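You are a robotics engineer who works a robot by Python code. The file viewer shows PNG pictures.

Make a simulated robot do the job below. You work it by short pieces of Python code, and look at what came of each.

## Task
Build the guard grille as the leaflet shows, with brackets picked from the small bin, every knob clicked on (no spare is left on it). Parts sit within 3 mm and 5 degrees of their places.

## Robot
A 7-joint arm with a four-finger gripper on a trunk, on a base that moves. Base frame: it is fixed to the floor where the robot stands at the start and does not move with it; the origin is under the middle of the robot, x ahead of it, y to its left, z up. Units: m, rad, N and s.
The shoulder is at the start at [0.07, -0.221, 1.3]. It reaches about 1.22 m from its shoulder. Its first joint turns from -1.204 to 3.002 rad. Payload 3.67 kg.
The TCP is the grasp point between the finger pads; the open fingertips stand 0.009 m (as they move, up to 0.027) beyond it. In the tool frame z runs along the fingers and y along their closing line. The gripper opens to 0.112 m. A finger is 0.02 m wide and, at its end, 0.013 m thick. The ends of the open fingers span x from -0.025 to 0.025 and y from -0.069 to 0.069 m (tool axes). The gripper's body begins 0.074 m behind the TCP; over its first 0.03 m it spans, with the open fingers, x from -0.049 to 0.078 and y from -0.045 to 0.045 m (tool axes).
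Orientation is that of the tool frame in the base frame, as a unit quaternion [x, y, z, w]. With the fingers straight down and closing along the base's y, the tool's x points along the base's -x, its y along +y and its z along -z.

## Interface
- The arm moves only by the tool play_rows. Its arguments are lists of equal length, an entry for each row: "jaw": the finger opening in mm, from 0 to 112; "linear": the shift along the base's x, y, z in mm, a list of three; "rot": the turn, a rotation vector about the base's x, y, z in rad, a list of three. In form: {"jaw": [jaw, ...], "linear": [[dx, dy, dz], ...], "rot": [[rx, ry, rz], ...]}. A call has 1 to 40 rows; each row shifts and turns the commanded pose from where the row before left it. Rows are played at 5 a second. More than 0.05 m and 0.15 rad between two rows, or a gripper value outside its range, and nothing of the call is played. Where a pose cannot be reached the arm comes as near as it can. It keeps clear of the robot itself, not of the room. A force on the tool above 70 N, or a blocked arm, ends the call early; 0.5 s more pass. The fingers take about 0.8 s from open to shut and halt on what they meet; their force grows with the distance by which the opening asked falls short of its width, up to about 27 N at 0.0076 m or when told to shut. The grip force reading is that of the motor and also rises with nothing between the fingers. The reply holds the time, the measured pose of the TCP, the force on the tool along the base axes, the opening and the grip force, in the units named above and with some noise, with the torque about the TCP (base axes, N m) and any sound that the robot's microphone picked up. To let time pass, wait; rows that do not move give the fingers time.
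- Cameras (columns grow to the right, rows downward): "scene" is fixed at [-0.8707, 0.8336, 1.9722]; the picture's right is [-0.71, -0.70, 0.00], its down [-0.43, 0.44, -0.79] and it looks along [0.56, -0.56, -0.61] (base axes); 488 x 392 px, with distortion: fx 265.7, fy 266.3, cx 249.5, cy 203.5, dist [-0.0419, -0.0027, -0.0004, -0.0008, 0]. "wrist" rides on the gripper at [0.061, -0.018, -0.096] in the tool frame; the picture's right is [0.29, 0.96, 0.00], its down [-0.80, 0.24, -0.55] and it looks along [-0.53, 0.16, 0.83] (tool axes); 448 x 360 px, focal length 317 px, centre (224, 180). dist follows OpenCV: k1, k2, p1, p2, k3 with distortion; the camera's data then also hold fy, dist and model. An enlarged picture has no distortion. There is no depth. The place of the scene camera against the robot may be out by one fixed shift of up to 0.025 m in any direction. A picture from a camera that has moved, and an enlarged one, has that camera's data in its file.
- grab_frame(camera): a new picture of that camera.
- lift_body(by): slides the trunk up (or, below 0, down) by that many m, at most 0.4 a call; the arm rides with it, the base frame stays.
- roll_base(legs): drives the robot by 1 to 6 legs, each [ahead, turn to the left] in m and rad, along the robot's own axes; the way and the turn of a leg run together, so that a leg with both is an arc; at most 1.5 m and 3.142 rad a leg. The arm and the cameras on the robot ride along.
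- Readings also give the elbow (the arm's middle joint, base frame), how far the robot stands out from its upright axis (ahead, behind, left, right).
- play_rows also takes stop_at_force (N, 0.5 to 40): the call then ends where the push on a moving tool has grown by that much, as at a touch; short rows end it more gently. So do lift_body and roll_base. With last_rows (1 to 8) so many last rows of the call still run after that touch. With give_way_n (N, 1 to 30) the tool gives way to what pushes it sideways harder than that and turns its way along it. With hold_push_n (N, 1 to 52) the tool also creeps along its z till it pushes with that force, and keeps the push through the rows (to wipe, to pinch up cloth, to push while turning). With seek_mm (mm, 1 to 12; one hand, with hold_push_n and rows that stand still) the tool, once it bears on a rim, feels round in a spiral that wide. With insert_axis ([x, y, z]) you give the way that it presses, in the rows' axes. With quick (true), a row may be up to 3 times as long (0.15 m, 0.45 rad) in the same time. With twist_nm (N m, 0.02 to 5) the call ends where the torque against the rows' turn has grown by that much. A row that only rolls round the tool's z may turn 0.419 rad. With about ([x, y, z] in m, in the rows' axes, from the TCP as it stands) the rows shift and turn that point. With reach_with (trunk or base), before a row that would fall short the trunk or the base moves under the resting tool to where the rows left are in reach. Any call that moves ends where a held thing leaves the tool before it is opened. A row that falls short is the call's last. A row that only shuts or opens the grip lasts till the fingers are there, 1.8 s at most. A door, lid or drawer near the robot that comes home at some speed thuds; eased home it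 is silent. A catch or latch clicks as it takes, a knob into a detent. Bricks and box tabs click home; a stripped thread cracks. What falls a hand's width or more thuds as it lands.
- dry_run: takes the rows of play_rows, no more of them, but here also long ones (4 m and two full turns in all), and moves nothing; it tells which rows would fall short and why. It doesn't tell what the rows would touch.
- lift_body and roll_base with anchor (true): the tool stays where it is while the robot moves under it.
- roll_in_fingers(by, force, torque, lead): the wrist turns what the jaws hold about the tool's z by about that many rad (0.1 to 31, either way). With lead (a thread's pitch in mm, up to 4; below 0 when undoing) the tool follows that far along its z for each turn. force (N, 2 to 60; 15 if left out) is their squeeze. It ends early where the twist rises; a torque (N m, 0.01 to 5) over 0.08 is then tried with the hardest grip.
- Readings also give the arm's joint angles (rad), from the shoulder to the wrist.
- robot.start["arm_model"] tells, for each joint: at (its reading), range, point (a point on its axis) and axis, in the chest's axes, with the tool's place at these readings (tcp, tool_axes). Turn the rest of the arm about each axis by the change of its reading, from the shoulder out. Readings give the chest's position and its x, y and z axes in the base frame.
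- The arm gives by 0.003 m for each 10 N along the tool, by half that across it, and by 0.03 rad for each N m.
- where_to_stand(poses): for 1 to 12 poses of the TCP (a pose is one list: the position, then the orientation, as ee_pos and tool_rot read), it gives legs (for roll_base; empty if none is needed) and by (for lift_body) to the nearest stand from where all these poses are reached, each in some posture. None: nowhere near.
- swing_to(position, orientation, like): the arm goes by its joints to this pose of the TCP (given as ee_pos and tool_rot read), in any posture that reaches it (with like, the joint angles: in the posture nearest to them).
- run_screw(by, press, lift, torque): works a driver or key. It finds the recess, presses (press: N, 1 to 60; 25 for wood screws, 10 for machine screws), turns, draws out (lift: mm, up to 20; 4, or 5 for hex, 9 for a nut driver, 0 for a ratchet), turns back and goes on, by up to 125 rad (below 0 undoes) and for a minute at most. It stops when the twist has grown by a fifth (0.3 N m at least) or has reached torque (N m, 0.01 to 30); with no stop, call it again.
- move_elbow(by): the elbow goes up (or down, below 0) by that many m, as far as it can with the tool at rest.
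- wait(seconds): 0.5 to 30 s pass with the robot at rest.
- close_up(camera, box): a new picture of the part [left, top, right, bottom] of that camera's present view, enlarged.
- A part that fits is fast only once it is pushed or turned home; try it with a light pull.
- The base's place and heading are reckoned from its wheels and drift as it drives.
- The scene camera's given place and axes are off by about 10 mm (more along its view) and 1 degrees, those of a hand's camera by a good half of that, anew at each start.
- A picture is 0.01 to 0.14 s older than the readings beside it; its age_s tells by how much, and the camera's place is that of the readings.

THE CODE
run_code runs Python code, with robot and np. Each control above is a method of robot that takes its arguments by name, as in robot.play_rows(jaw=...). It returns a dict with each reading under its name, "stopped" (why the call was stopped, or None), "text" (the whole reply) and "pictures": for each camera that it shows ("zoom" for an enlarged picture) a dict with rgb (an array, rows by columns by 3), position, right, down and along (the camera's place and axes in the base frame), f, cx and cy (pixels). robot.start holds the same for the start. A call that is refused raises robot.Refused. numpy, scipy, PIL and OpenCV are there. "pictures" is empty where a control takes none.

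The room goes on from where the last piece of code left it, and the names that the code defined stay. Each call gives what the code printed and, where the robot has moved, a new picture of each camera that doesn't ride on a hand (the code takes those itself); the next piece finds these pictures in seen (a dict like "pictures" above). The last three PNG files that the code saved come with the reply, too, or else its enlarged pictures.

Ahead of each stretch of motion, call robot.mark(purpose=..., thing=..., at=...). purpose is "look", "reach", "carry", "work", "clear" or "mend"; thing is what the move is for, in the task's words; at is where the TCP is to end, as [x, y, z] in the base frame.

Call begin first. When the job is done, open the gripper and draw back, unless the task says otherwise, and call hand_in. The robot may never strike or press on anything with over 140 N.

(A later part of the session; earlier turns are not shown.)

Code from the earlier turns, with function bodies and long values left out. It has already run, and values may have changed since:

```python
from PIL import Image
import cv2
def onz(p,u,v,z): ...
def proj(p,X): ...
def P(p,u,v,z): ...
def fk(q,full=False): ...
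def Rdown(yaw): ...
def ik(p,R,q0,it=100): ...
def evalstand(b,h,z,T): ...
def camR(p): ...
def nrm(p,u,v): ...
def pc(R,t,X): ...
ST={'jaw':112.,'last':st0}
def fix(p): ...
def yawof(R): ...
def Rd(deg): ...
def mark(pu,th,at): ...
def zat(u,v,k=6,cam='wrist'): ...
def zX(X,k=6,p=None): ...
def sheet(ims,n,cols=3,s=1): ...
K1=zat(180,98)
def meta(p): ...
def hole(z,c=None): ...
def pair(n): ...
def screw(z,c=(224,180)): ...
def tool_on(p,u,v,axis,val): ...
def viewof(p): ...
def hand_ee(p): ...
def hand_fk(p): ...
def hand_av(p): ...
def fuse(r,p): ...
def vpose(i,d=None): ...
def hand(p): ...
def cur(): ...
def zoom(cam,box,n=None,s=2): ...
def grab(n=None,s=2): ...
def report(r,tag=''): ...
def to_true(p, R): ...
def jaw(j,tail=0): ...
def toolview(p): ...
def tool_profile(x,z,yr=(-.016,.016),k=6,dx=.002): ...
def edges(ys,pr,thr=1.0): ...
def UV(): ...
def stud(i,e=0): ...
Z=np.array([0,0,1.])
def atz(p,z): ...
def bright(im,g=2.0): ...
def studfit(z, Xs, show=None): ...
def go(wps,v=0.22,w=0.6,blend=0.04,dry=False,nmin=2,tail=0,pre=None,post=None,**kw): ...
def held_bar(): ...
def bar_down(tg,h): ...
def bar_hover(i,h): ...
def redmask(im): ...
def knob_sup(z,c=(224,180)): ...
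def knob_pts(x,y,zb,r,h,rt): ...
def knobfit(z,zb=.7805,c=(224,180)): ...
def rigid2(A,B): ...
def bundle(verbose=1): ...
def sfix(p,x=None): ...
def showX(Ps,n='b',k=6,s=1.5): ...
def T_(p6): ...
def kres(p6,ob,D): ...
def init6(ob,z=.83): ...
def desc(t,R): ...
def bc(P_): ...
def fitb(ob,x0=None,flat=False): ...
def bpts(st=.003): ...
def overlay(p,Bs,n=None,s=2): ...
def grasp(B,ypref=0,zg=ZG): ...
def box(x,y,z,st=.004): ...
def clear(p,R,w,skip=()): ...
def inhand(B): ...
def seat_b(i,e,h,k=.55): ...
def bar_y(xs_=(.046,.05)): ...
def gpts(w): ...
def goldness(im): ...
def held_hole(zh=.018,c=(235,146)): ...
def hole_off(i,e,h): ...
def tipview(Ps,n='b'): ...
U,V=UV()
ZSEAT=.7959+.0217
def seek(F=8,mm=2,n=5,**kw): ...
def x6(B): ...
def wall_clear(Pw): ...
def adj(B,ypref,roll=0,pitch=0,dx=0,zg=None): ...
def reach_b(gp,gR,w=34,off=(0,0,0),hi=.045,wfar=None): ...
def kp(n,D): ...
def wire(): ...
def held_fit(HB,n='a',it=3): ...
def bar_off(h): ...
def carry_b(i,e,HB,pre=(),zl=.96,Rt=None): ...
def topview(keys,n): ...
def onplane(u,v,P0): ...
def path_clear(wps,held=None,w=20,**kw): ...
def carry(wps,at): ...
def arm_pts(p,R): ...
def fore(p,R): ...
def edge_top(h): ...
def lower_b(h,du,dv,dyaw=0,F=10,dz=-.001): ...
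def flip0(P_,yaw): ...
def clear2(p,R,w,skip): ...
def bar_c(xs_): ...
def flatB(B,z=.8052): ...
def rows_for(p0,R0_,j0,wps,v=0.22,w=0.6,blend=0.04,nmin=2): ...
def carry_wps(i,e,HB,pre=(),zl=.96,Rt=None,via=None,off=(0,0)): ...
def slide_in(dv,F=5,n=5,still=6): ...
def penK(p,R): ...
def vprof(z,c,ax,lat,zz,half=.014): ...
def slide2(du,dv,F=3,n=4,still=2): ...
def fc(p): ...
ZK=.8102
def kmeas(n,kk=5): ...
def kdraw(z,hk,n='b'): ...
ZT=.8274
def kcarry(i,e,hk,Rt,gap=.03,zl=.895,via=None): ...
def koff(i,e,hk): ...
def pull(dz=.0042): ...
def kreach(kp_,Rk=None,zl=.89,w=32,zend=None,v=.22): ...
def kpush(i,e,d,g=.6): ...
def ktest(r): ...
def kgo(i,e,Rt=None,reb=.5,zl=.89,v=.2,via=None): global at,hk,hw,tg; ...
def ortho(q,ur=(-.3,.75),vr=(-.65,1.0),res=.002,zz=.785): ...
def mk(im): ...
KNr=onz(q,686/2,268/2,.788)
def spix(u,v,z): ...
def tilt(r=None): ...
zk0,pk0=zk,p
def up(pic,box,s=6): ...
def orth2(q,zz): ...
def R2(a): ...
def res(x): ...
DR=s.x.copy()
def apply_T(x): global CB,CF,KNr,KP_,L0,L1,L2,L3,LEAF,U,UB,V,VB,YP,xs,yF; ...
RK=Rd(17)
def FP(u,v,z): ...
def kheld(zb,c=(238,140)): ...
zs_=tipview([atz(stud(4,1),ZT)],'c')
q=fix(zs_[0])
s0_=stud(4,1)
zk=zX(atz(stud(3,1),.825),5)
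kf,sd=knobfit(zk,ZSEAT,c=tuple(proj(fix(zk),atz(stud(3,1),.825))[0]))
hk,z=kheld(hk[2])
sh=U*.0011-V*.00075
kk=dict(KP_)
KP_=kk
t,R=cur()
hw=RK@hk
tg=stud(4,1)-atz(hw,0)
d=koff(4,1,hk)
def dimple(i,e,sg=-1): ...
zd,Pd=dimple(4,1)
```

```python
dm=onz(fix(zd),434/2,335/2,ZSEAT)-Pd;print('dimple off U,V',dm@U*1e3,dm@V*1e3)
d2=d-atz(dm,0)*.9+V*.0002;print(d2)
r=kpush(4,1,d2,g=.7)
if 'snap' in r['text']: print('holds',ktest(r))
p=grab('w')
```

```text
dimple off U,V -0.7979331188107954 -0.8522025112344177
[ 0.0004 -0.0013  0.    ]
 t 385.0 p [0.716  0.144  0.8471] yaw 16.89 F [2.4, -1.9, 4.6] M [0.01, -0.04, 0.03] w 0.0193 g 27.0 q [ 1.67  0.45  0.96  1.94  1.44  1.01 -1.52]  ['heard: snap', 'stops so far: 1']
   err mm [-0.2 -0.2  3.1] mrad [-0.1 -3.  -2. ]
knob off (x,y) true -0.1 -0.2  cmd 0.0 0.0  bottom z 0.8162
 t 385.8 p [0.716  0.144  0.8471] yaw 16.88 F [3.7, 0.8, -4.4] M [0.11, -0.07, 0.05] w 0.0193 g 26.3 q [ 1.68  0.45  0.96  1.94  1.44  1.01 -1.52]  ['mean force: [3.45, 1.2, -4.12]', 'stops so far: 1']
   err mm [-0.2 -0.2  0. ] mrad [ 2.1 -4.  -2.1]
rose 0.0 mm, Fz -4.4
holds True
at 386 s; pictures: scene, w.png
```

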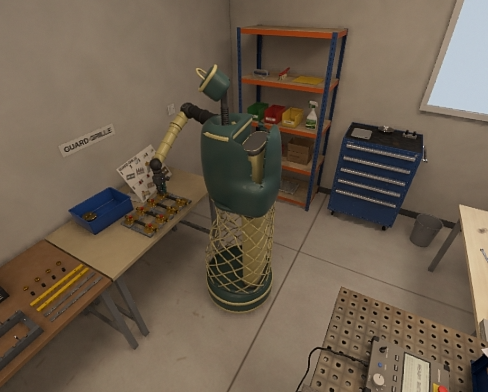

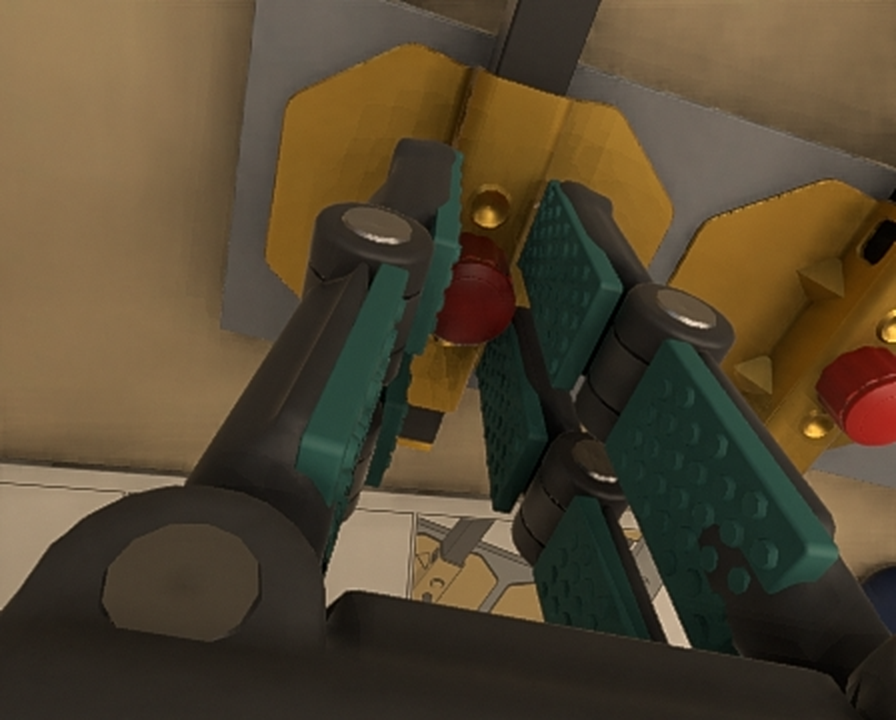

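```python
def old2new(P_):
    M=np.eye(3);M[:2,:2]=R2(DR[2]);return P_@M.T+np.array([DR[0],DR[1],0])+sh
qa=fix(pk0)
a=cv2.resize(bright(pk0['rgb'],1.8)[170:250,0:100],None,fx=8,fy=8,interpolation=cv2.INTER_CUBIC)
s1=zoom('scene',[185,190,235,230]);b_=cv2.resize(bright(s1['rgb'],1.8),(800,640))
s2=zoom('scene',[165,160,215,200]);c_=cv2.resize(bright(s2['rgb'],1.8),(800,640))
s3=zoom('scene',[135,140,185,180]);d_=cv2.resize(bright(s3['rgb'],1.8),(800,640))
sheet([a,b_,c_,d_],'c',2,1)
```

```text
at 386 s; pictures: c.png
```

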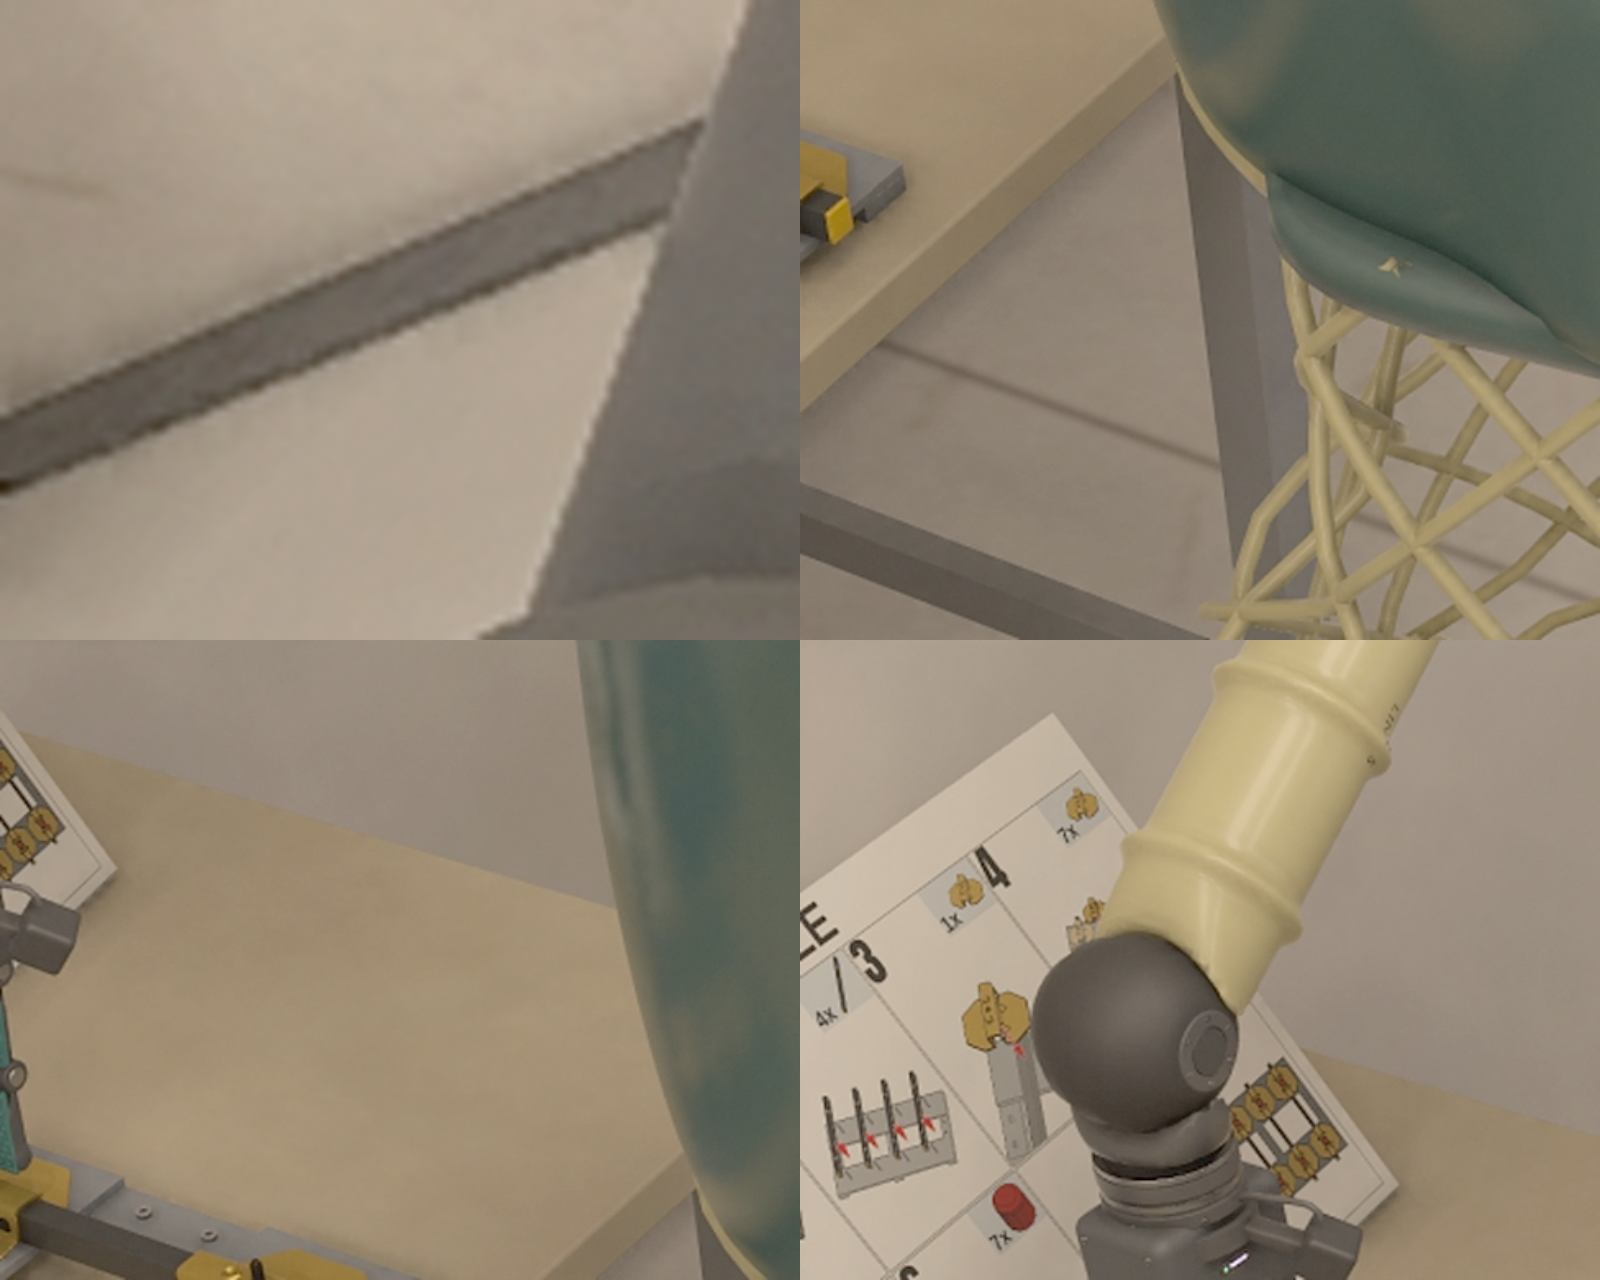

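```python
for uv in [(0,170+418/8),(700/8,170+122/8)]: print('skirting foot',fc(old2new(onz(qa,*uv,0))))
for uv in [(0,170+495/8),(665/8,170+222/8)]: print('skirting top if 0.1 high',fc(old2new(onz(qa,*uv,.1))))
t,R=cur();c=t+Z*.222;dist=(c-np.array([-.8707,.8336,1.9722]))@np.array([.56,-.56,-.61])
print('ball radius',205/2/800*50/265.7*dist*.93)
```

```text
skirting foot [ 0.4979 -1.8261]
skirting foot [ 0.4987 -1.2918]
skirting top if 0.1 high [ 0.4939 -1.748 ]
skirting top if 0.1 high [ 0.4955 -1.272 ]
ball radius 0.04093563908179268
at 386 s; pictures: none, as the robot has not moved
```

```python
k=KP_['f2'];R1=Rd(14);p0=ST['cp'].copy()
wps=[(atz(p0,.875),ST['cR'],32),(FP(.085,-.24,.90),ST['cR'],34),(FP(.17,-.505,.90),R1,34),(FP(.385,-.52,.88),R1,34,.17),(atz(k-U*.002,.842),R1,34,.06)]
ST['jaw']=32;m=path_clear(wps,None,34,v=.2);print(np.round(m[:,0]*1e3).astype(int).tolist())
go(wps+[(atz(k,ZK),R1,34)],v=.2,dry=True);ST['jaw']=0
```

```text
rows 24 leaflet 20 bin [164, 175, 211, 250, 287, 323, 359, 396, 432, 469, 498, 510, 509, 509, 509, 509, 508, 505, 500, 494, 488, 483, 480, 479]
[91, 102, 114, 124, 125, 120, 115, 111, 106, 102, 93, 76, 54, 42, 39, 39, 39, 36, 32, 27, 23, 21, 20, 21]
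25 every row is in reach
at 386 s; pictures: scene
```

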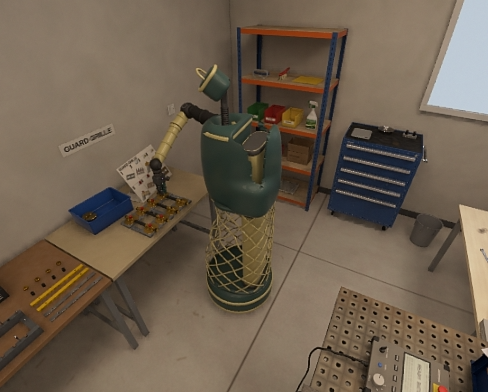

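```python
mark('clear','knob',atz(ST['cp'],.875));r=jaw(32)
mark('reach','knob',atz(k,ZK))
r=go(wps,v=.2,w=.6);tilt()
p=grab('w');kf=kmeas('f2',5);t,R=cur();print(R.T@(kf-t))
```

```text
t 387.5 p [0.7167 0.1439 0.8468] yaw 16.92 F [-0.5, -0.6, 0.2] M [0.0, 0.03, -0.01] w 0.032 g 0.1 q [ 1.68  0.45  0.96  1.94  1.44  1.   -1.52]  ['mean force: [-0.03, 0.04, 0.18]', 'stops so far: 1']
 t 392.6 p [ 1.1422 -0.0862  0.8424] yaw 14.26 F [1.4, 0.1, -0.3] M [-0.01, 0.01, 0.0] w 0.0333 g 0.0 q [ 1.59  0.66  0.97  1.09  1.89  1.06 -2.62]  ['stops so far: 1']
   err mm [ 0.6 -0.3  0.4] mrad [2.5 0.5 4.6]
   tilt deg 0.04 out [0.976, 0.28, 0.3, 0.609] elbow [0.8101, -0.3559, 1.2881] chest [0.1432, -0.0923, 1.2984]
f2 [ 1.1463 -0.0841  0.7805] 0.87 [2.7 1.3 0. ]
[-0.0045  0.0009  0.0619]
at 393 s; pictures: scene, w.png
```

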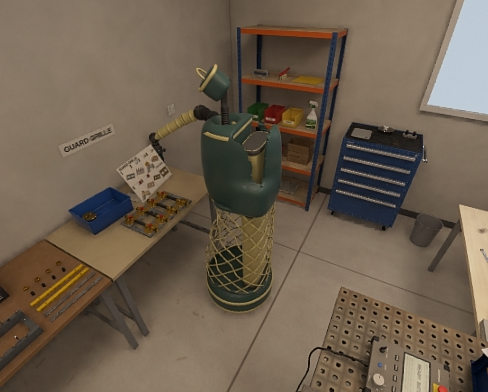

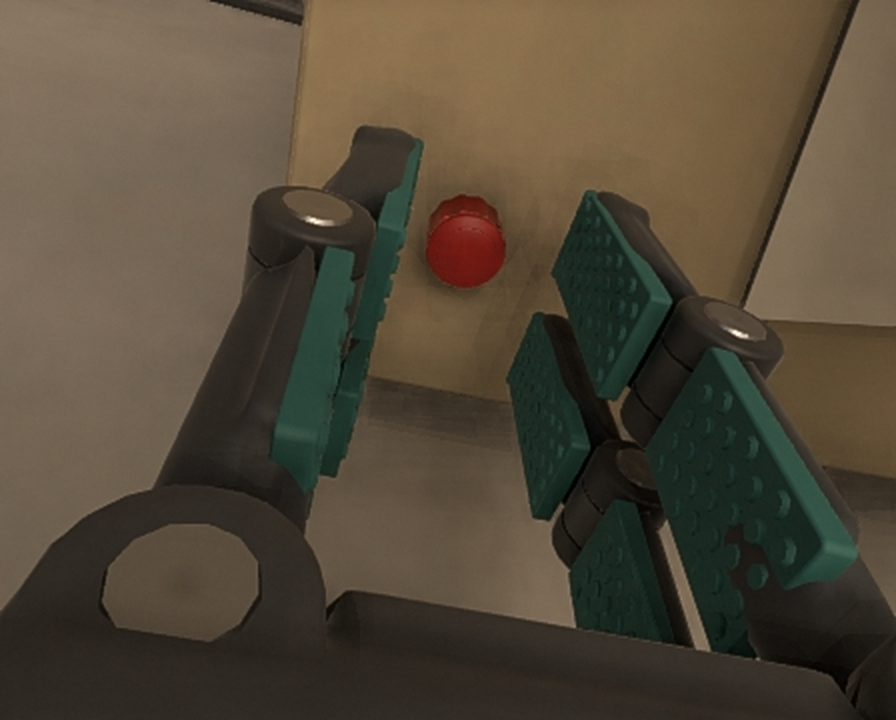

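```python
gp=atz(kf-U*.0008,ZK-.0003)
r=go([(atz(gp,.83),R1,34),(gp,R1,32)],v=.03,blend=.003,stop_at_force=8);tilt()
if not r['stopped']:
    r=jaw(0);t,R=cur();hk,z=kheld(t[2]-.7805);kdraw(z,hk,'b')
hw=RK@hk;tg=stud(3,-1)-atz(hw,0);at=atz(tg,ZSEAT-hw[2]);p0=ST['cp'].copy()
wps=[(p0+Z*.04-V*.012-U*.012,ST['cR'],0,.12),(FP(.35,-.52,.885),RK,0),(FP(.15,-.49,.90),RK,0),(atz(tg+U*.025-V*.04,.91),RK,0),(atz(tg-V*.003,ZT+.034-hw[2]),RK,0,.08)]
m=path_clear(wps,None,18,v=.2,blend=.04);print(np.round(m[:,0]*1e3).astype(int).tolist())
go(wps+[(atz(tg,.845),RK,0)],v=.2,w=.6,dry=True)
```

```text
t 394.6 p [ 1.1462 -0.0849  0.8095] yaw 13.90 F [0.7, 0.9, -0.6] M [0.01, -0.02, -0.02] w 0.0325 g 0.0 q [ 1.54  0.63  0.98  1.02  1.9   1.04 -2.65]  ['stops so far: 1']
   err mm [ 0.7 -0.6 -0.4] mrad [ 3.2  3.5 -1.7]
   tilt deg 0.04 out [0.981, 0.28, 0.3, 0.596] elbow [0.8141, -0.3417, 1.2629] chest [0.1432, -0.0922, 1.2984]
 t 395.2 p [ 1.1468 -0.0849  0.8104] yaw 13.91 F [-0.2, -0.7, 0.0] M [0.0, -0.01, 0.02] w 0.0174 g 26.8 q [ 1.54  0.63  0.98  1.02  1.9   1.04 -2.65]  ['mean force: [0.07, -0.17, -0.04]', 'stops so far: 1']
knob in hand [-0.06 -0.09 29.85] res [ 1.3  1.1 -2.3  0.   9.1  7.3 -4.1 -1.2  1.3 -0.1 -0.6  0.2  2.7  1.6]
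rows 26 leaflet 22 bin [477, 482, 491, 499, 505, 506, 504, 501, 498, 491, 469, 437, 405, 372, 340, 308, 276, 245, 215, 184, 191, 205, 212, 217, 220, 222]
[22, 25, 28, 34, 38, 36, 43, 52, 76, 102, 121, 132, 143, 155, 166, 177, 188, 199, 211, 222, 233, 241, 246, 250, 253, 254]
27 every row is in reach
at 395 s; pictures: scene, b.png
```

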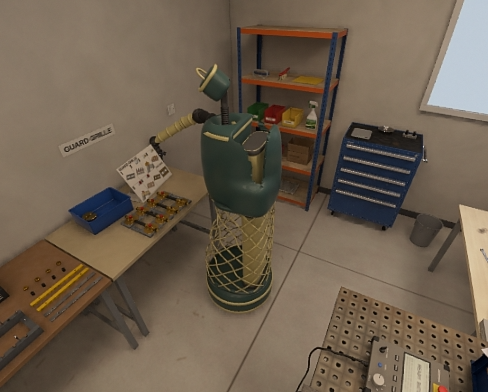

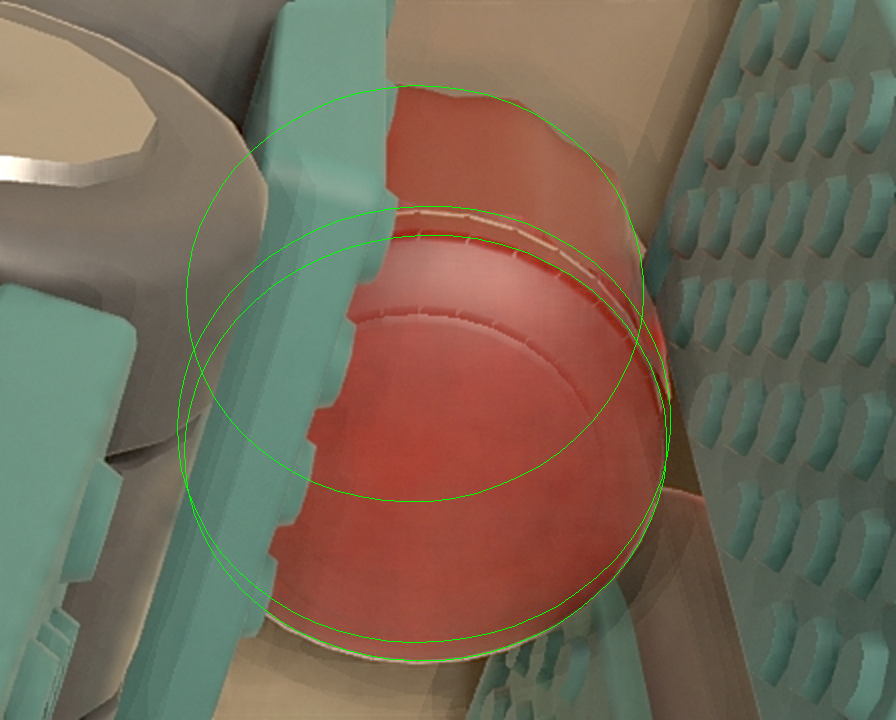

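```python
mark('carry','knob',at)
r=go(wps,v=.2,w=.6,tail=1);tilt()
p=grab('w');hk,z=kheld(hk[2])
zs_=tipview([atz(stud(3,-1),ZT)],'c');zd,Pd=dimple(3,-1)
```

```text
t 400.7 p [0.5164 0.1918 0.8905] yaw 17.00 F [0.3, -0.1, -0.1] M [0.0, -0.01, 0.01] w 0.0171 g 26.9 q [ 1.67  0.22  1.07  2.15  1.37  1.12 -1.06]  ['stops so far: 1']
   err mm [-0.4  0.5 -0.8] mrad [-1.  -1.5  0. ]
   tilt deg 0.03 out [0.66, 0.28, 0.3, 0.396] elbow [0.8003, -0.1279, 1.3321] chest [0.1439, -0.0912, 1.2956]
knob in hand [-0.17 -0.11 29.85] res [ 0.7 -0.  -2.8 -0.   9.3 15.4 -0.3  1.3 -1.4 -2.4 -0.4  0.2  0.9  3.3]
447.6 359.3
at 401 s; pictures: scene, w.png, c.png, b.png
```

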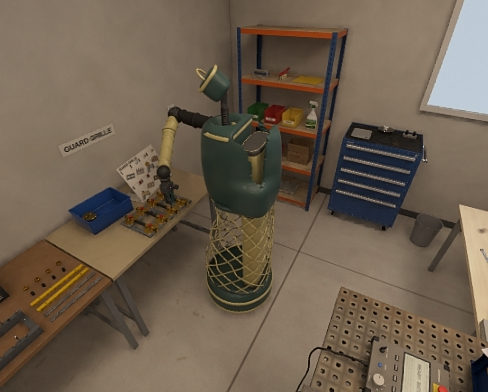

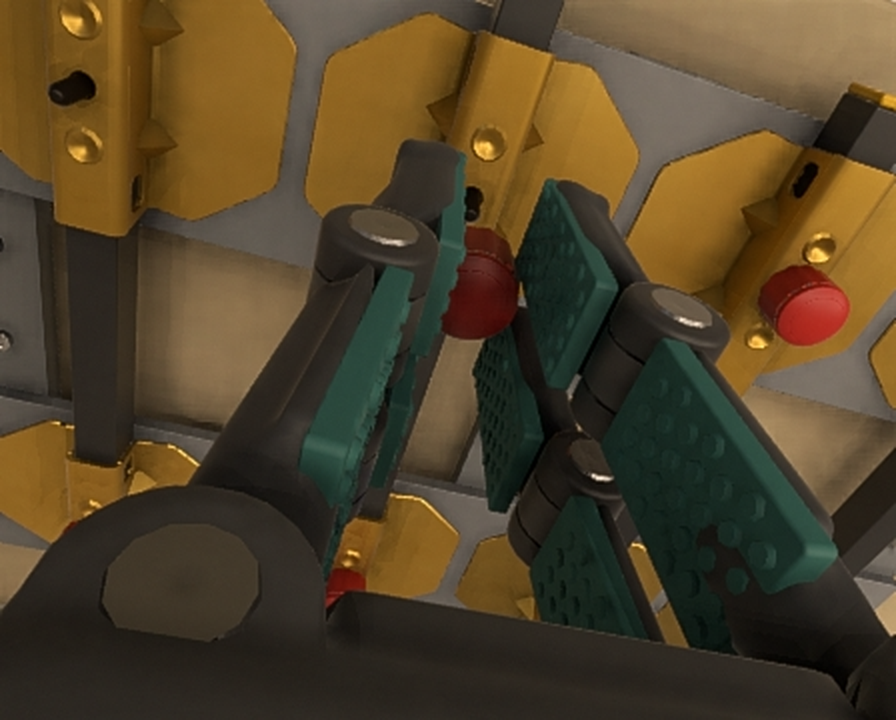

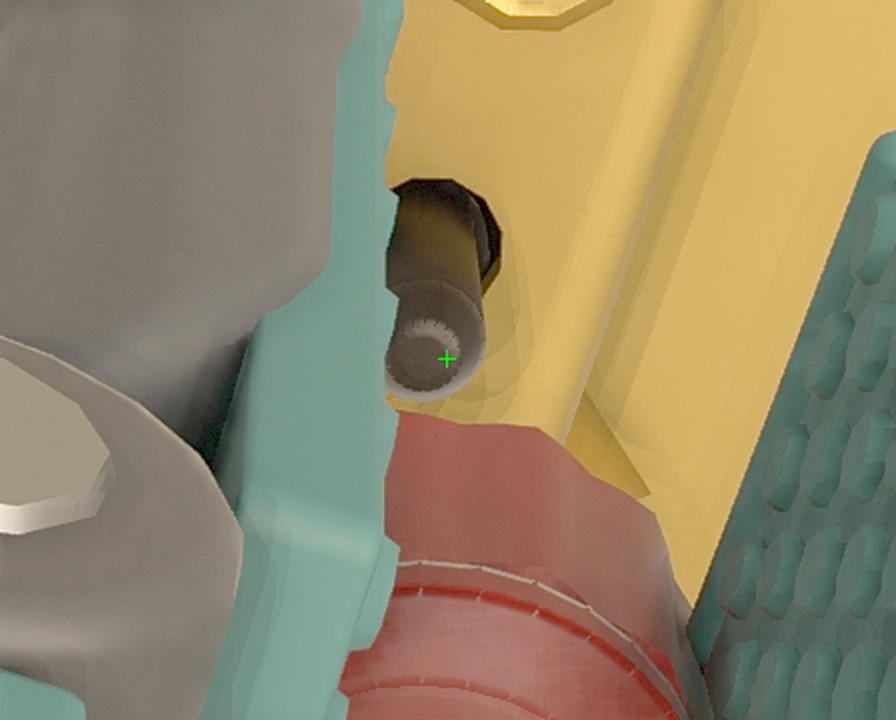

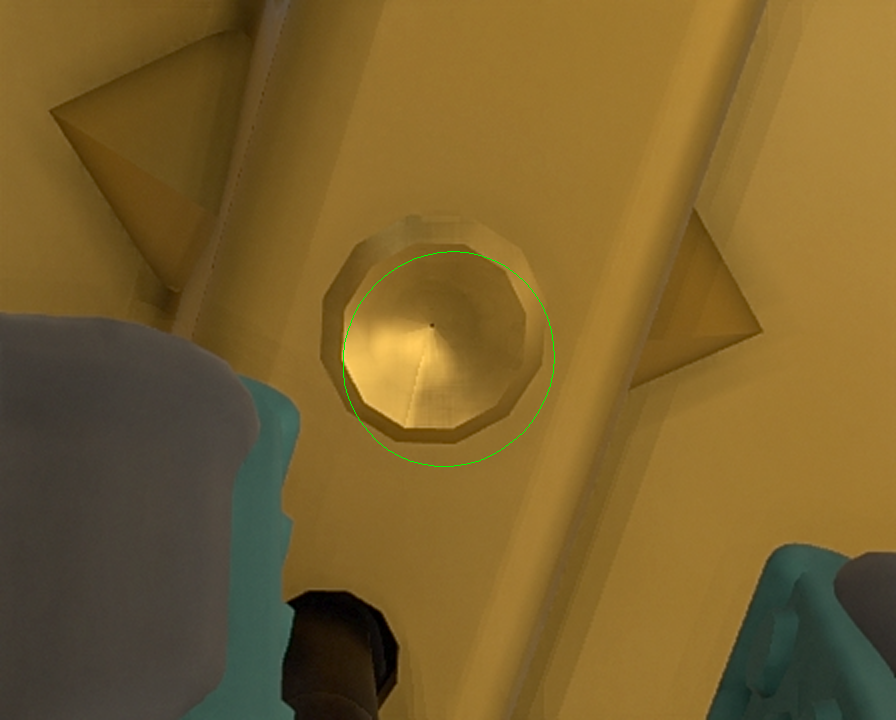

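```python
q=fix(zs_[0]);o=onz(q,422/2,360/2,ZT+.001)-stud(3,-1);dm0=onz(fix(zd),433/2,329/2,ZSEAT)-Pd;print('tip',o@U*1e3,o@V*1e3,'dimple',dm0@U*1e3,dm0@V*1e3)
sh2=U*(-.0004)+V*(o@V);kk=dict(KP_);apply_T([sh2[0],sh2[1],0]);KP_=kk;dm0=dm0-sh2
z4=tipview([atz(stud(4,-1),ZT+.001)],'c')
hw=RK@hk;tg=stud(3,-1)-atz(hw,0);at=atz(tg,ZSEAT-hw[2])
r=go([(atz(tg,ZT+.018-hw[2]),RK,0),(atz(tg,ZT+.0035-hw[2]),RK,0,.02)],v=.05,blend=.003)
d=koff(3,-1,hk);zd,Pd=dimple(3,-1)
```

```text
tip -0.007300390065503406 -1.2332318368528843 dimple -1.1004512384657643 -1.0860113394103106
310.0 360.1
 t 402.6 p [0.515  0.1937 0.8606] yaw 17.03 F [0.1, 0.1, 0.4] M [-0.01, 0.01, 0.02] w 0.0171 g 27.0 q [ 1.63  0.2   1.03  2.13  1.33  1.1  -1.05]  ['stops so far: 1']
   err mm [-0.9  0.8 -0.1] mrad [ 0.3 -1.6  0.6]
knob off (x,y) true -0.8 0.8  cmd 0.0 0.0  bottom z 0.8308
at 403 s; pictures: scene, c.png, b.png
```

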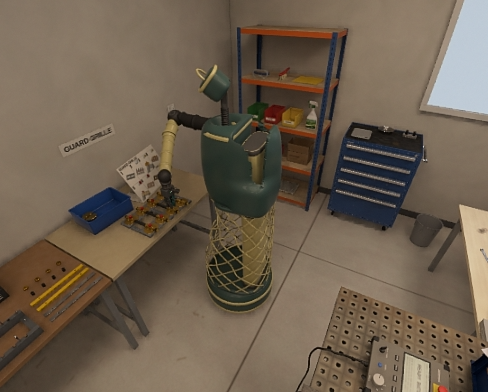

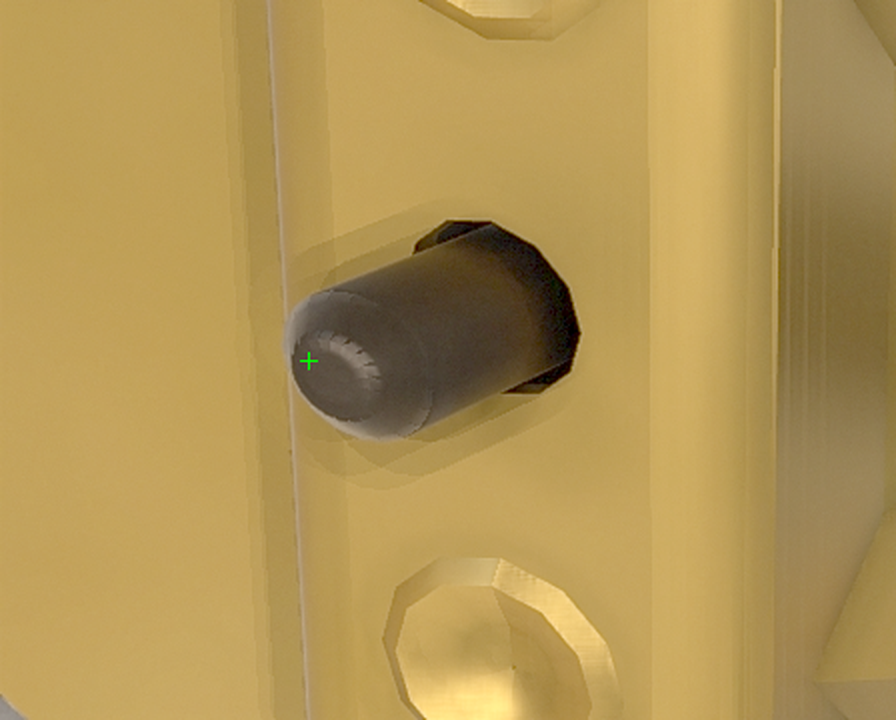

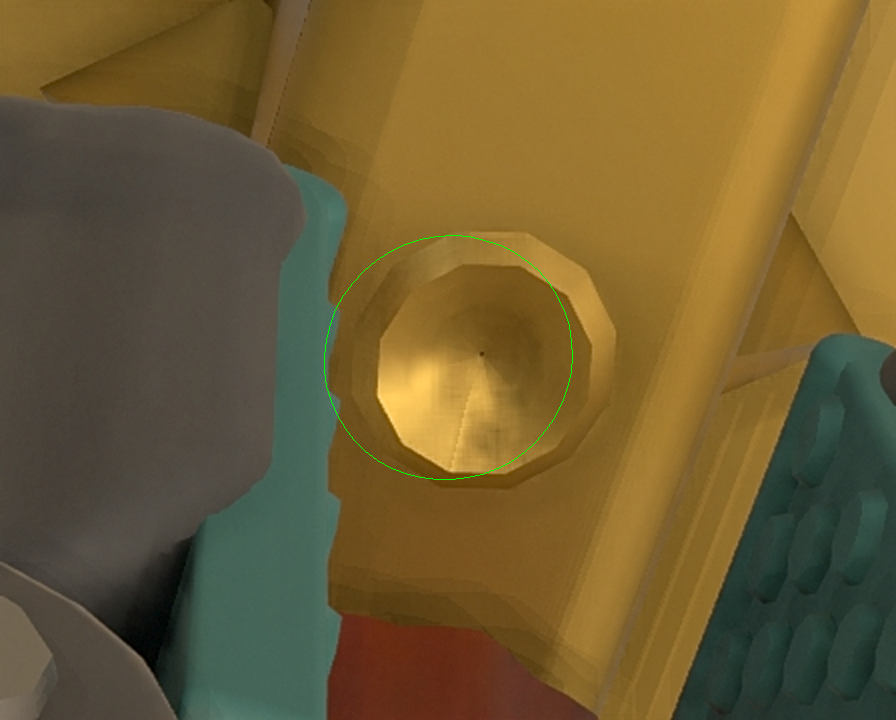

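```python
dm=onz(fix(zd),484/2,360/2,ZSEAT)-Pd;d2=d-atz(dm-dm0,0);print(d2@U*1e3,d2@V*1e3)
r=kpush(3,-1,d2,g=.6)
if 'snap' in r['text']: print('holds',ktest(r))
p=grab('w')
```

```text
-0.8619925968210544 -0.14802294482778933
 t 404.4 p [0.5157 0.1933 0.8464] yaw 16.84 F [1.6, -2.5, 9.4] M [-0.15, -0.09, -0.06] w 0.0171 g 26.7 q [ 1.61  0.2   1.02  2.11  1.3   1.1  -1.05]  ['heard: snap', 'stops so far: 1']
   err mm [-0.1  0.4  3.5] mrad [-3.7 -4.7 -2.8]
knob off (x,y) true 0.0 0.3  cmd 0.0 0.0  bottom z 0.8166
 t 405.5 p [0.5159 0.1925 0.8459] yaw 16.80 F [2.5, 1.0, -5.0] M [-0.03, -0.11, -0.03] w 0.0171 g 26.5 q [ 1.61  0.2   1.02  2.11  1.3   1.1  -1.04]  ['mean force: [2.66, 1.02, -4.81]', 'stops so far: 1']
   err mm [ 0.1 -0.4 -2.1] mrad [-1.8 -6.3 -3.5]
rose -0.6 mm, Fz -5.0
holds True
at 406 s; pictures: scene, w.png
```

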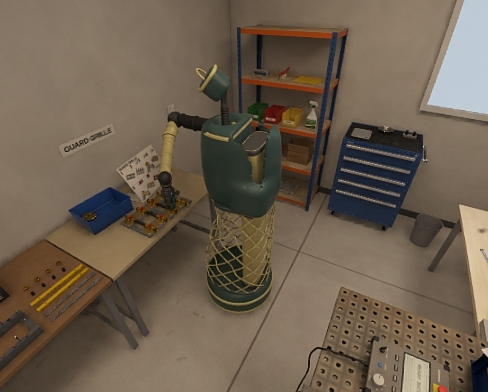

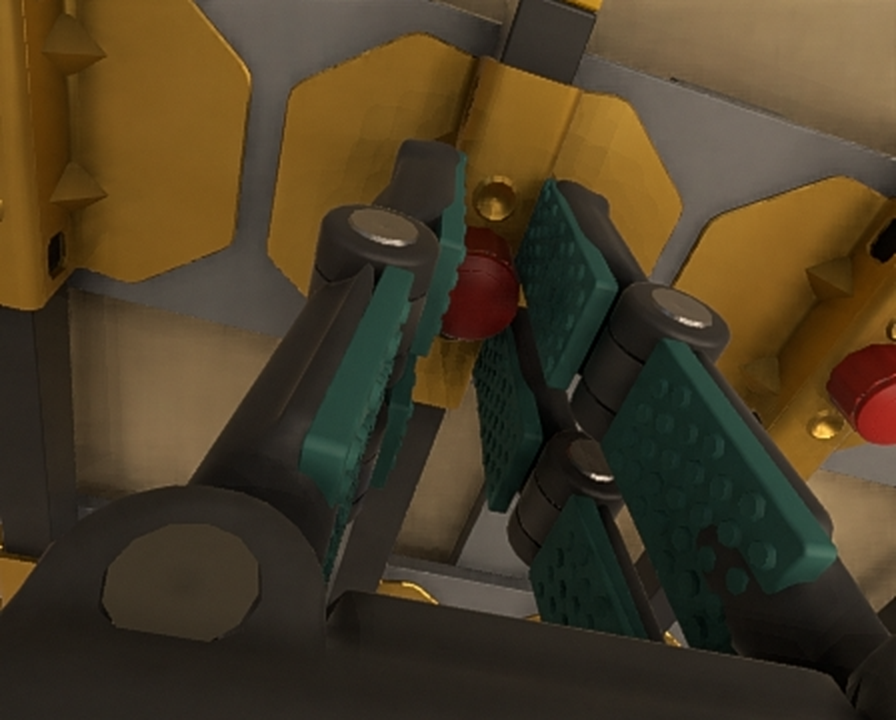

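```python
try:
    kf,sd=knobfit(K1);kn=old2new(kf)+sh2;print(kn,KNr,sd)
except Exception as e: print(e);kn=KNr
k=atz(kn,.7805);KP_['n']=k;p0=ST['cp'].copy();dd_=(k-p0)*[1,1,0];dd_/=np.linalg.norm(dd_)
wps=[(atz(p0,.875),ST['cR'],32),(atz(p0+dd_*.05,.895),RK,34),(atz(k-dd_*.04,.885),RK,36),(atz(k,.85),RK,36,.1)]
ST['jaw']=32;go(wps+[(atz(k,ZK),RK,34)],v=.2,dry=True);ST['jaw']=0
```

```text
'vid'
18 every row is in reach
at 406 s; pictures: scene
```

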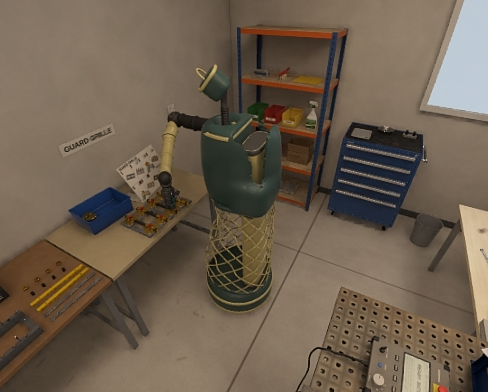

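```python
k=atz(KNr+U*.012+V*.008,.7805);KP_['n']=k
wps=[(atz(p0,.875),ST['cR'],32),(atz(p0+dd_*.05,.895),RK,34),(atz(k-dd_*.04,.89),RK,38),(atz(k,.86),RK,38,.1)]
mark('clear','knob',atz(ST['cp'],.875));r=jaw(32)
mark('reach','knob',atz(k,ZK))
r=go(wps,v=.2,w=.6,blend=.03);tilt()
p=grab('w');kf=kmeas('n',4);t,R=cur();print(R.T@(kf-t))
```

```text
t 406.5 p [0.5163 0.1924 0.8457] yaw 16.78 F [-0.1, 0.3, 0.2] M [-0.01, -0.01, -0.04] w 0.0324 g 0.1 q [ 1.61  0.2   1.02  2.11  1.3   1.1  -1.04]  ['mean force: [-0.34, 0.3, 0.59]', 'stops so far: 1']
 t 410.2 p [ 0.6523 -0.2353  0.8596] yaw 16.97 F [0.7, -0.1, -0.4] M [0.02, 0.01, 0.0] w 0.0376 g 0.0 q [ 1.98  1.26  0.48  2.44  1.08  1.04 -1.78]  ['stops so far: 1']
   err mm [-0.3 -0.4 -0.4] mrad [-2.2 -0.4 -0.5]
   tilt deg 0.04 out [0.464, 0.28, 0.3, 0.805] elbow [0.6535, -0.6415, 1.3393] chest [0.1448, -0.0916, 1.2981]
n [ 0.6537 -0.2378  0.7805] 0.79 [ 1.1 -3.   0. ]
[-0.0007 -0.0026  0.0791]
at 410 s; pictures: scene, w.png
```

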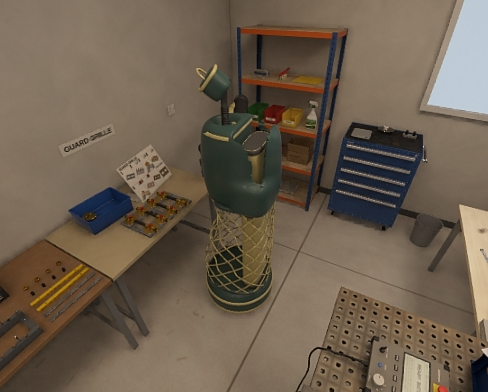

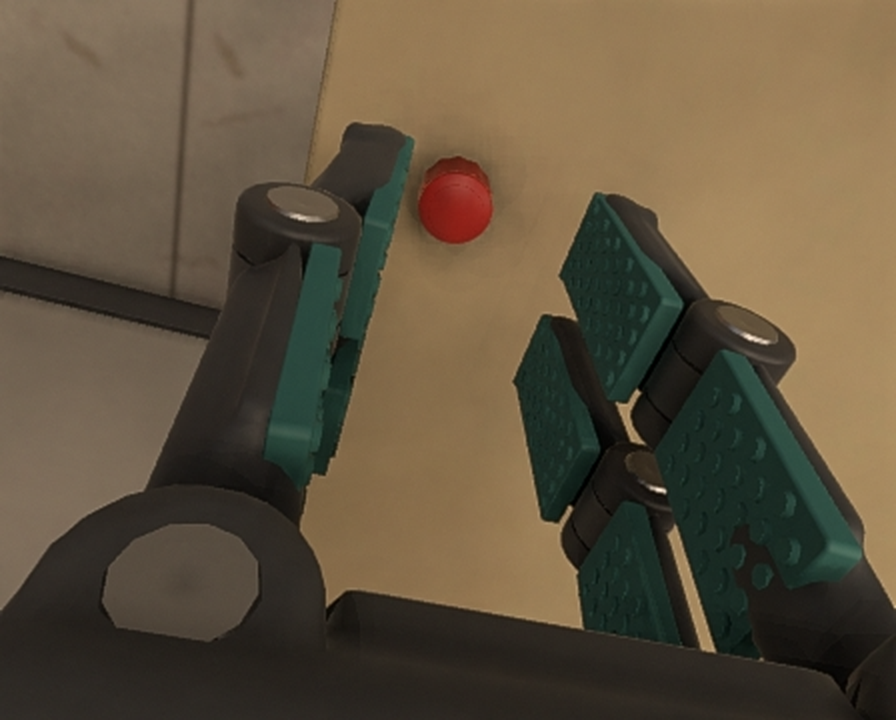

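```python
KP_['n']=kf
r=go([(atz(kf,.83),RK,33),(atz(kf,ZK),RK,32,.04)],v=.08,blend=.005)
kf=kmeas('n',5);t,R=cur();o=R.T@(kf-t);print(o)
if abs(o[0])<.003 and abs(o[1])<.004:
    d=kgo(4,-1);tilt();zd,Pd=dimple(4,-1)
p=grab('w')
```

```text
t 412.0 p [ 0.6549 -0.238   0.8099] yaw 17.11 F [0.3, 0.1, -0.4] M [-0.02, -0.02, 0.0] w 0.0324 g 0.0 q [ 1.87  1.2   0.48  2.37  1.    0.96 -1.72]  ['stops so far: 1']
   err mm [ 1.2 -0.2 -0.3] mrad [-3.8  2.   1.9]
n [ 0.653  -0.2382  0.7805] 1.35 [-0.7 -0.4  0. ]
[0.0018 0.0005 0.0294]
 t 412.8 p [ 0.655  -0.2382  0.8099] yaw 17.10 F [-0.3, 0.3, 0.0] M [-0.02, -0.02, -0.01] w 0.0173 g 27.1 q [ 1.87  1.2   0.48  2.37  1.    0.96 -1.73]  ['mean force: [0.2, 0.13, -0.21]', 'stops so far: 1']
knob in hand [ 0.37  0.19 29.4 ] res [ -2.2  -3.4   0.3   0.1   6.5   1.5   0.1   3.6  -4.8 -12.2 -12.3  -4.6   5.8   3. ]
 t 416.7 p [0.5463 0.0949 0.8593] yaw 17.15 F [0.1, 0.1, 0.0] M [0.0, 0.0, 0.01] w 0.0173 g 26.6 q [ 1.66  0.4   0.94  2.28  1.23  1.07 -1.08]  ['stops so far: 1']
   err mm [-0.1  2.8 -0.5] mrad [-2.4  1.6  2.6]
knob off (x,y) true -0.1 2.7  cmd 0.0 0.0  bottom z 0.8299
   tilt deg 0.02 out [0.642, 0.28, 0.3, 0.486] elbow [0.8179, -0.2241, 1.3194] chest [0.1435, -0.0909, 1.2946]
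at 417 s; pictures: scene, b.png, w.png
```

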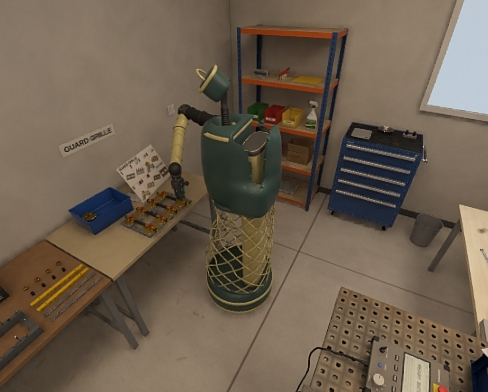

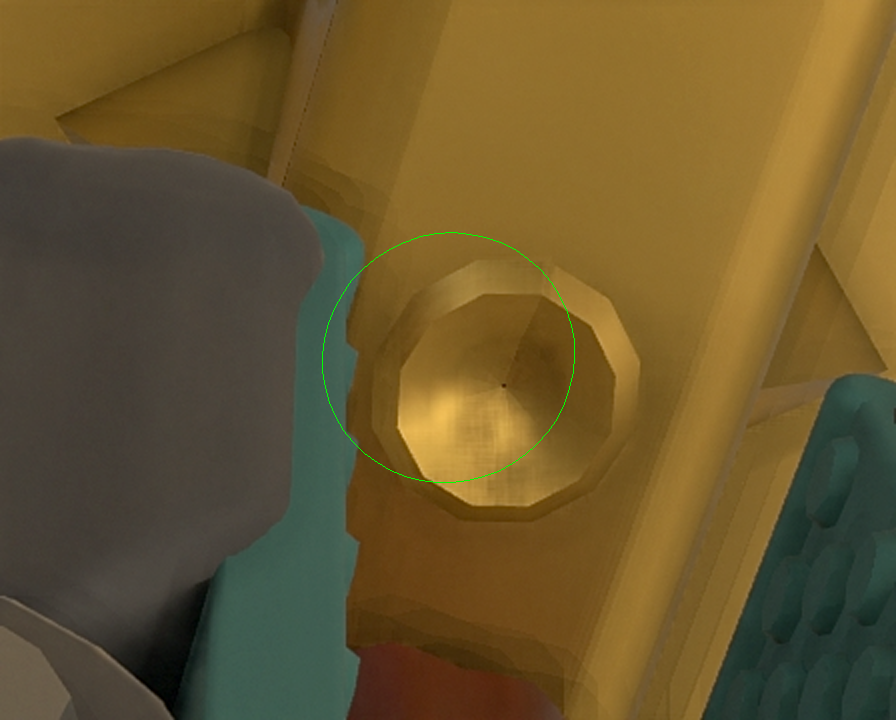

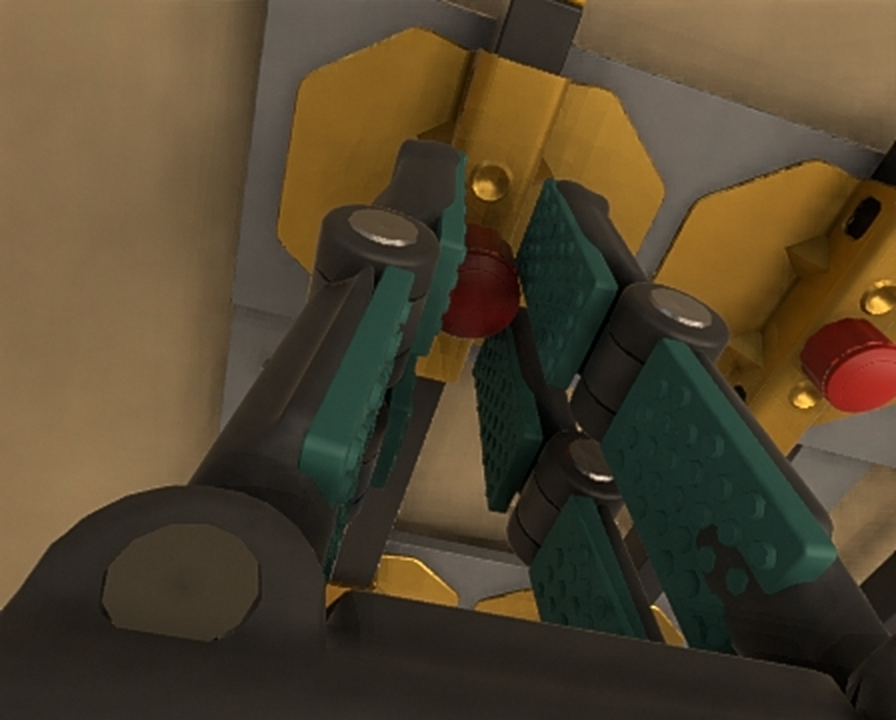

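```python
hk,z=kheld(hk[2]);d=koff(4,-1,hk)
dm=onz(fix(zd),505/2,389/2,ZSEAT)-Pd;d2=d-atz(dm-dm0*.7,0);print('dimple',dm@U*1e3,dm@V*1e3,'rest',d2@U*1e3,d2@V*1e3)
if np.linalg.norm(d2)<.002:
    r=kpush(4,-1,d2,g=.5)
    if 'snap' in r['text']: print('holds',ktest(r))
p=grab('w')
```

```text
knob in hand [-2.55 -0.03 29.4 ] res [ 15.   10.2   4.4   6.2   1.4 -11.1 -16.   -8.   -0.6   4.6  14.2  22.   27.6  33.9]
knob off (x,y) true 2.7 3.4  cmd 2.9 0.6  bottom z 0.8299
dimple 0.4309702903801568 2.394242140025728 rest 2.639968881790827 0.1592431635582254
at 417 s; pictures: w.png
```

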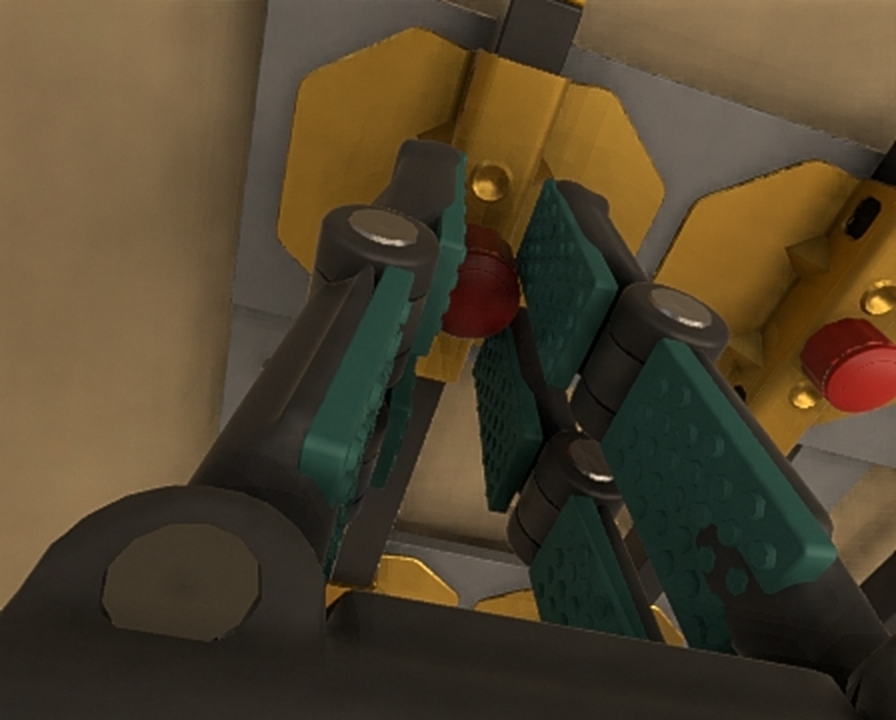

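```python
hk=np.array([.0003,-.0001,.0294]);z=zat(238,140,5);z=dict(z,rgb=bright(z['rgb'],1.5));kdraw(z,hk,'b')
d=koff(4,-1,hk);d2=d-atz(dm-dm0*.7,0);print('rest',d2@U*1e3,d2@V*1e3)
```

```text
knob off (x,y) true 0.0 2.5  cmd 0.1 -0.3  bottom z 0.8299
rest -0.2110074572048571 0.058284991137015255
at 417 s; pictures: b.png
```

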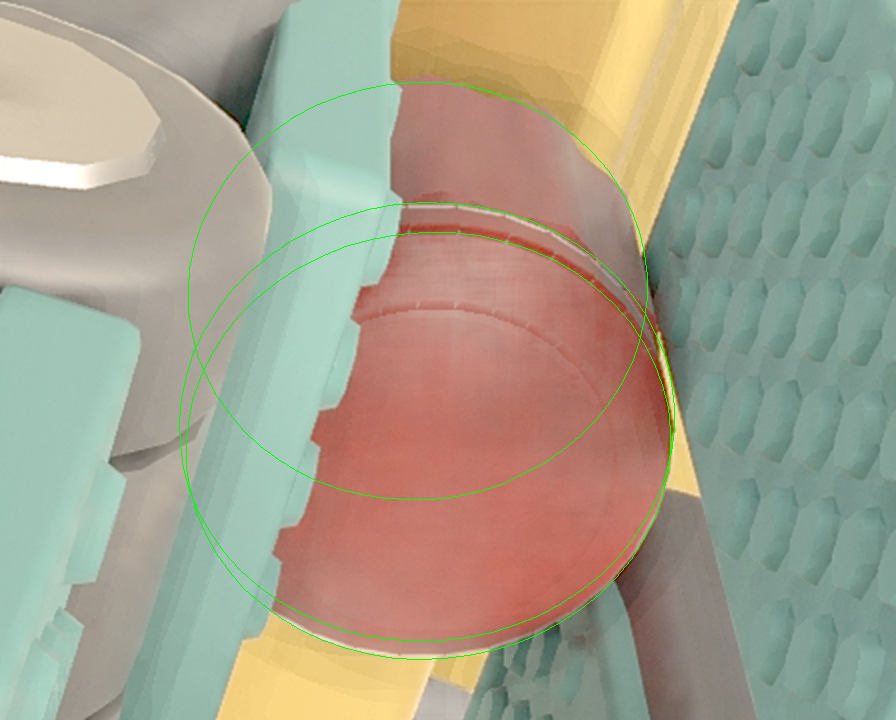

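```python
r=kpush(4,-1,-V*.001,g=1)
if 'snap' in r['text']: print('holds',ktest(r))
p=grab('w')
```

```text
t 418.5 p [0.547  0.0935 0.8464] yaw 17.07 F [5.2, -0.8, 8.8] M [0.13, -0.12, -0.03] w 0.0173 g 27.3 q [ 1.65  0.39  0.93  2.26  1.21  1.06 -1.07]  ['heard: snap', 'stops so far: 1']
   err mm [0.6 1.4 3.9] mrad [-0.  -2.1  1.2]
knob off (x,y) true 0.8 1.1  cmd 0.1 -0.3  bottom z 0.8170
 t 419.6 p [0.5468 0.0932 0.8467] yaw 16.98 F [3.9, -0.2, -4.0] M [0.14, -0.04, 0.01] w 0.0173 g 27.2 q [ 1.65  0.39  0.93  2.27  1.2   1.06 -1.07]  ['mean force: [2.72, 0.38, -4.48]', 'stops so far: 1']
   err mm [ 0.4  1.1 -0.6] mrad [ 4.3 -1.5 -0.3]
rose 0.2 mm, Fz -4.0
holds True
at 420 s; pictures: scene, w.png
```

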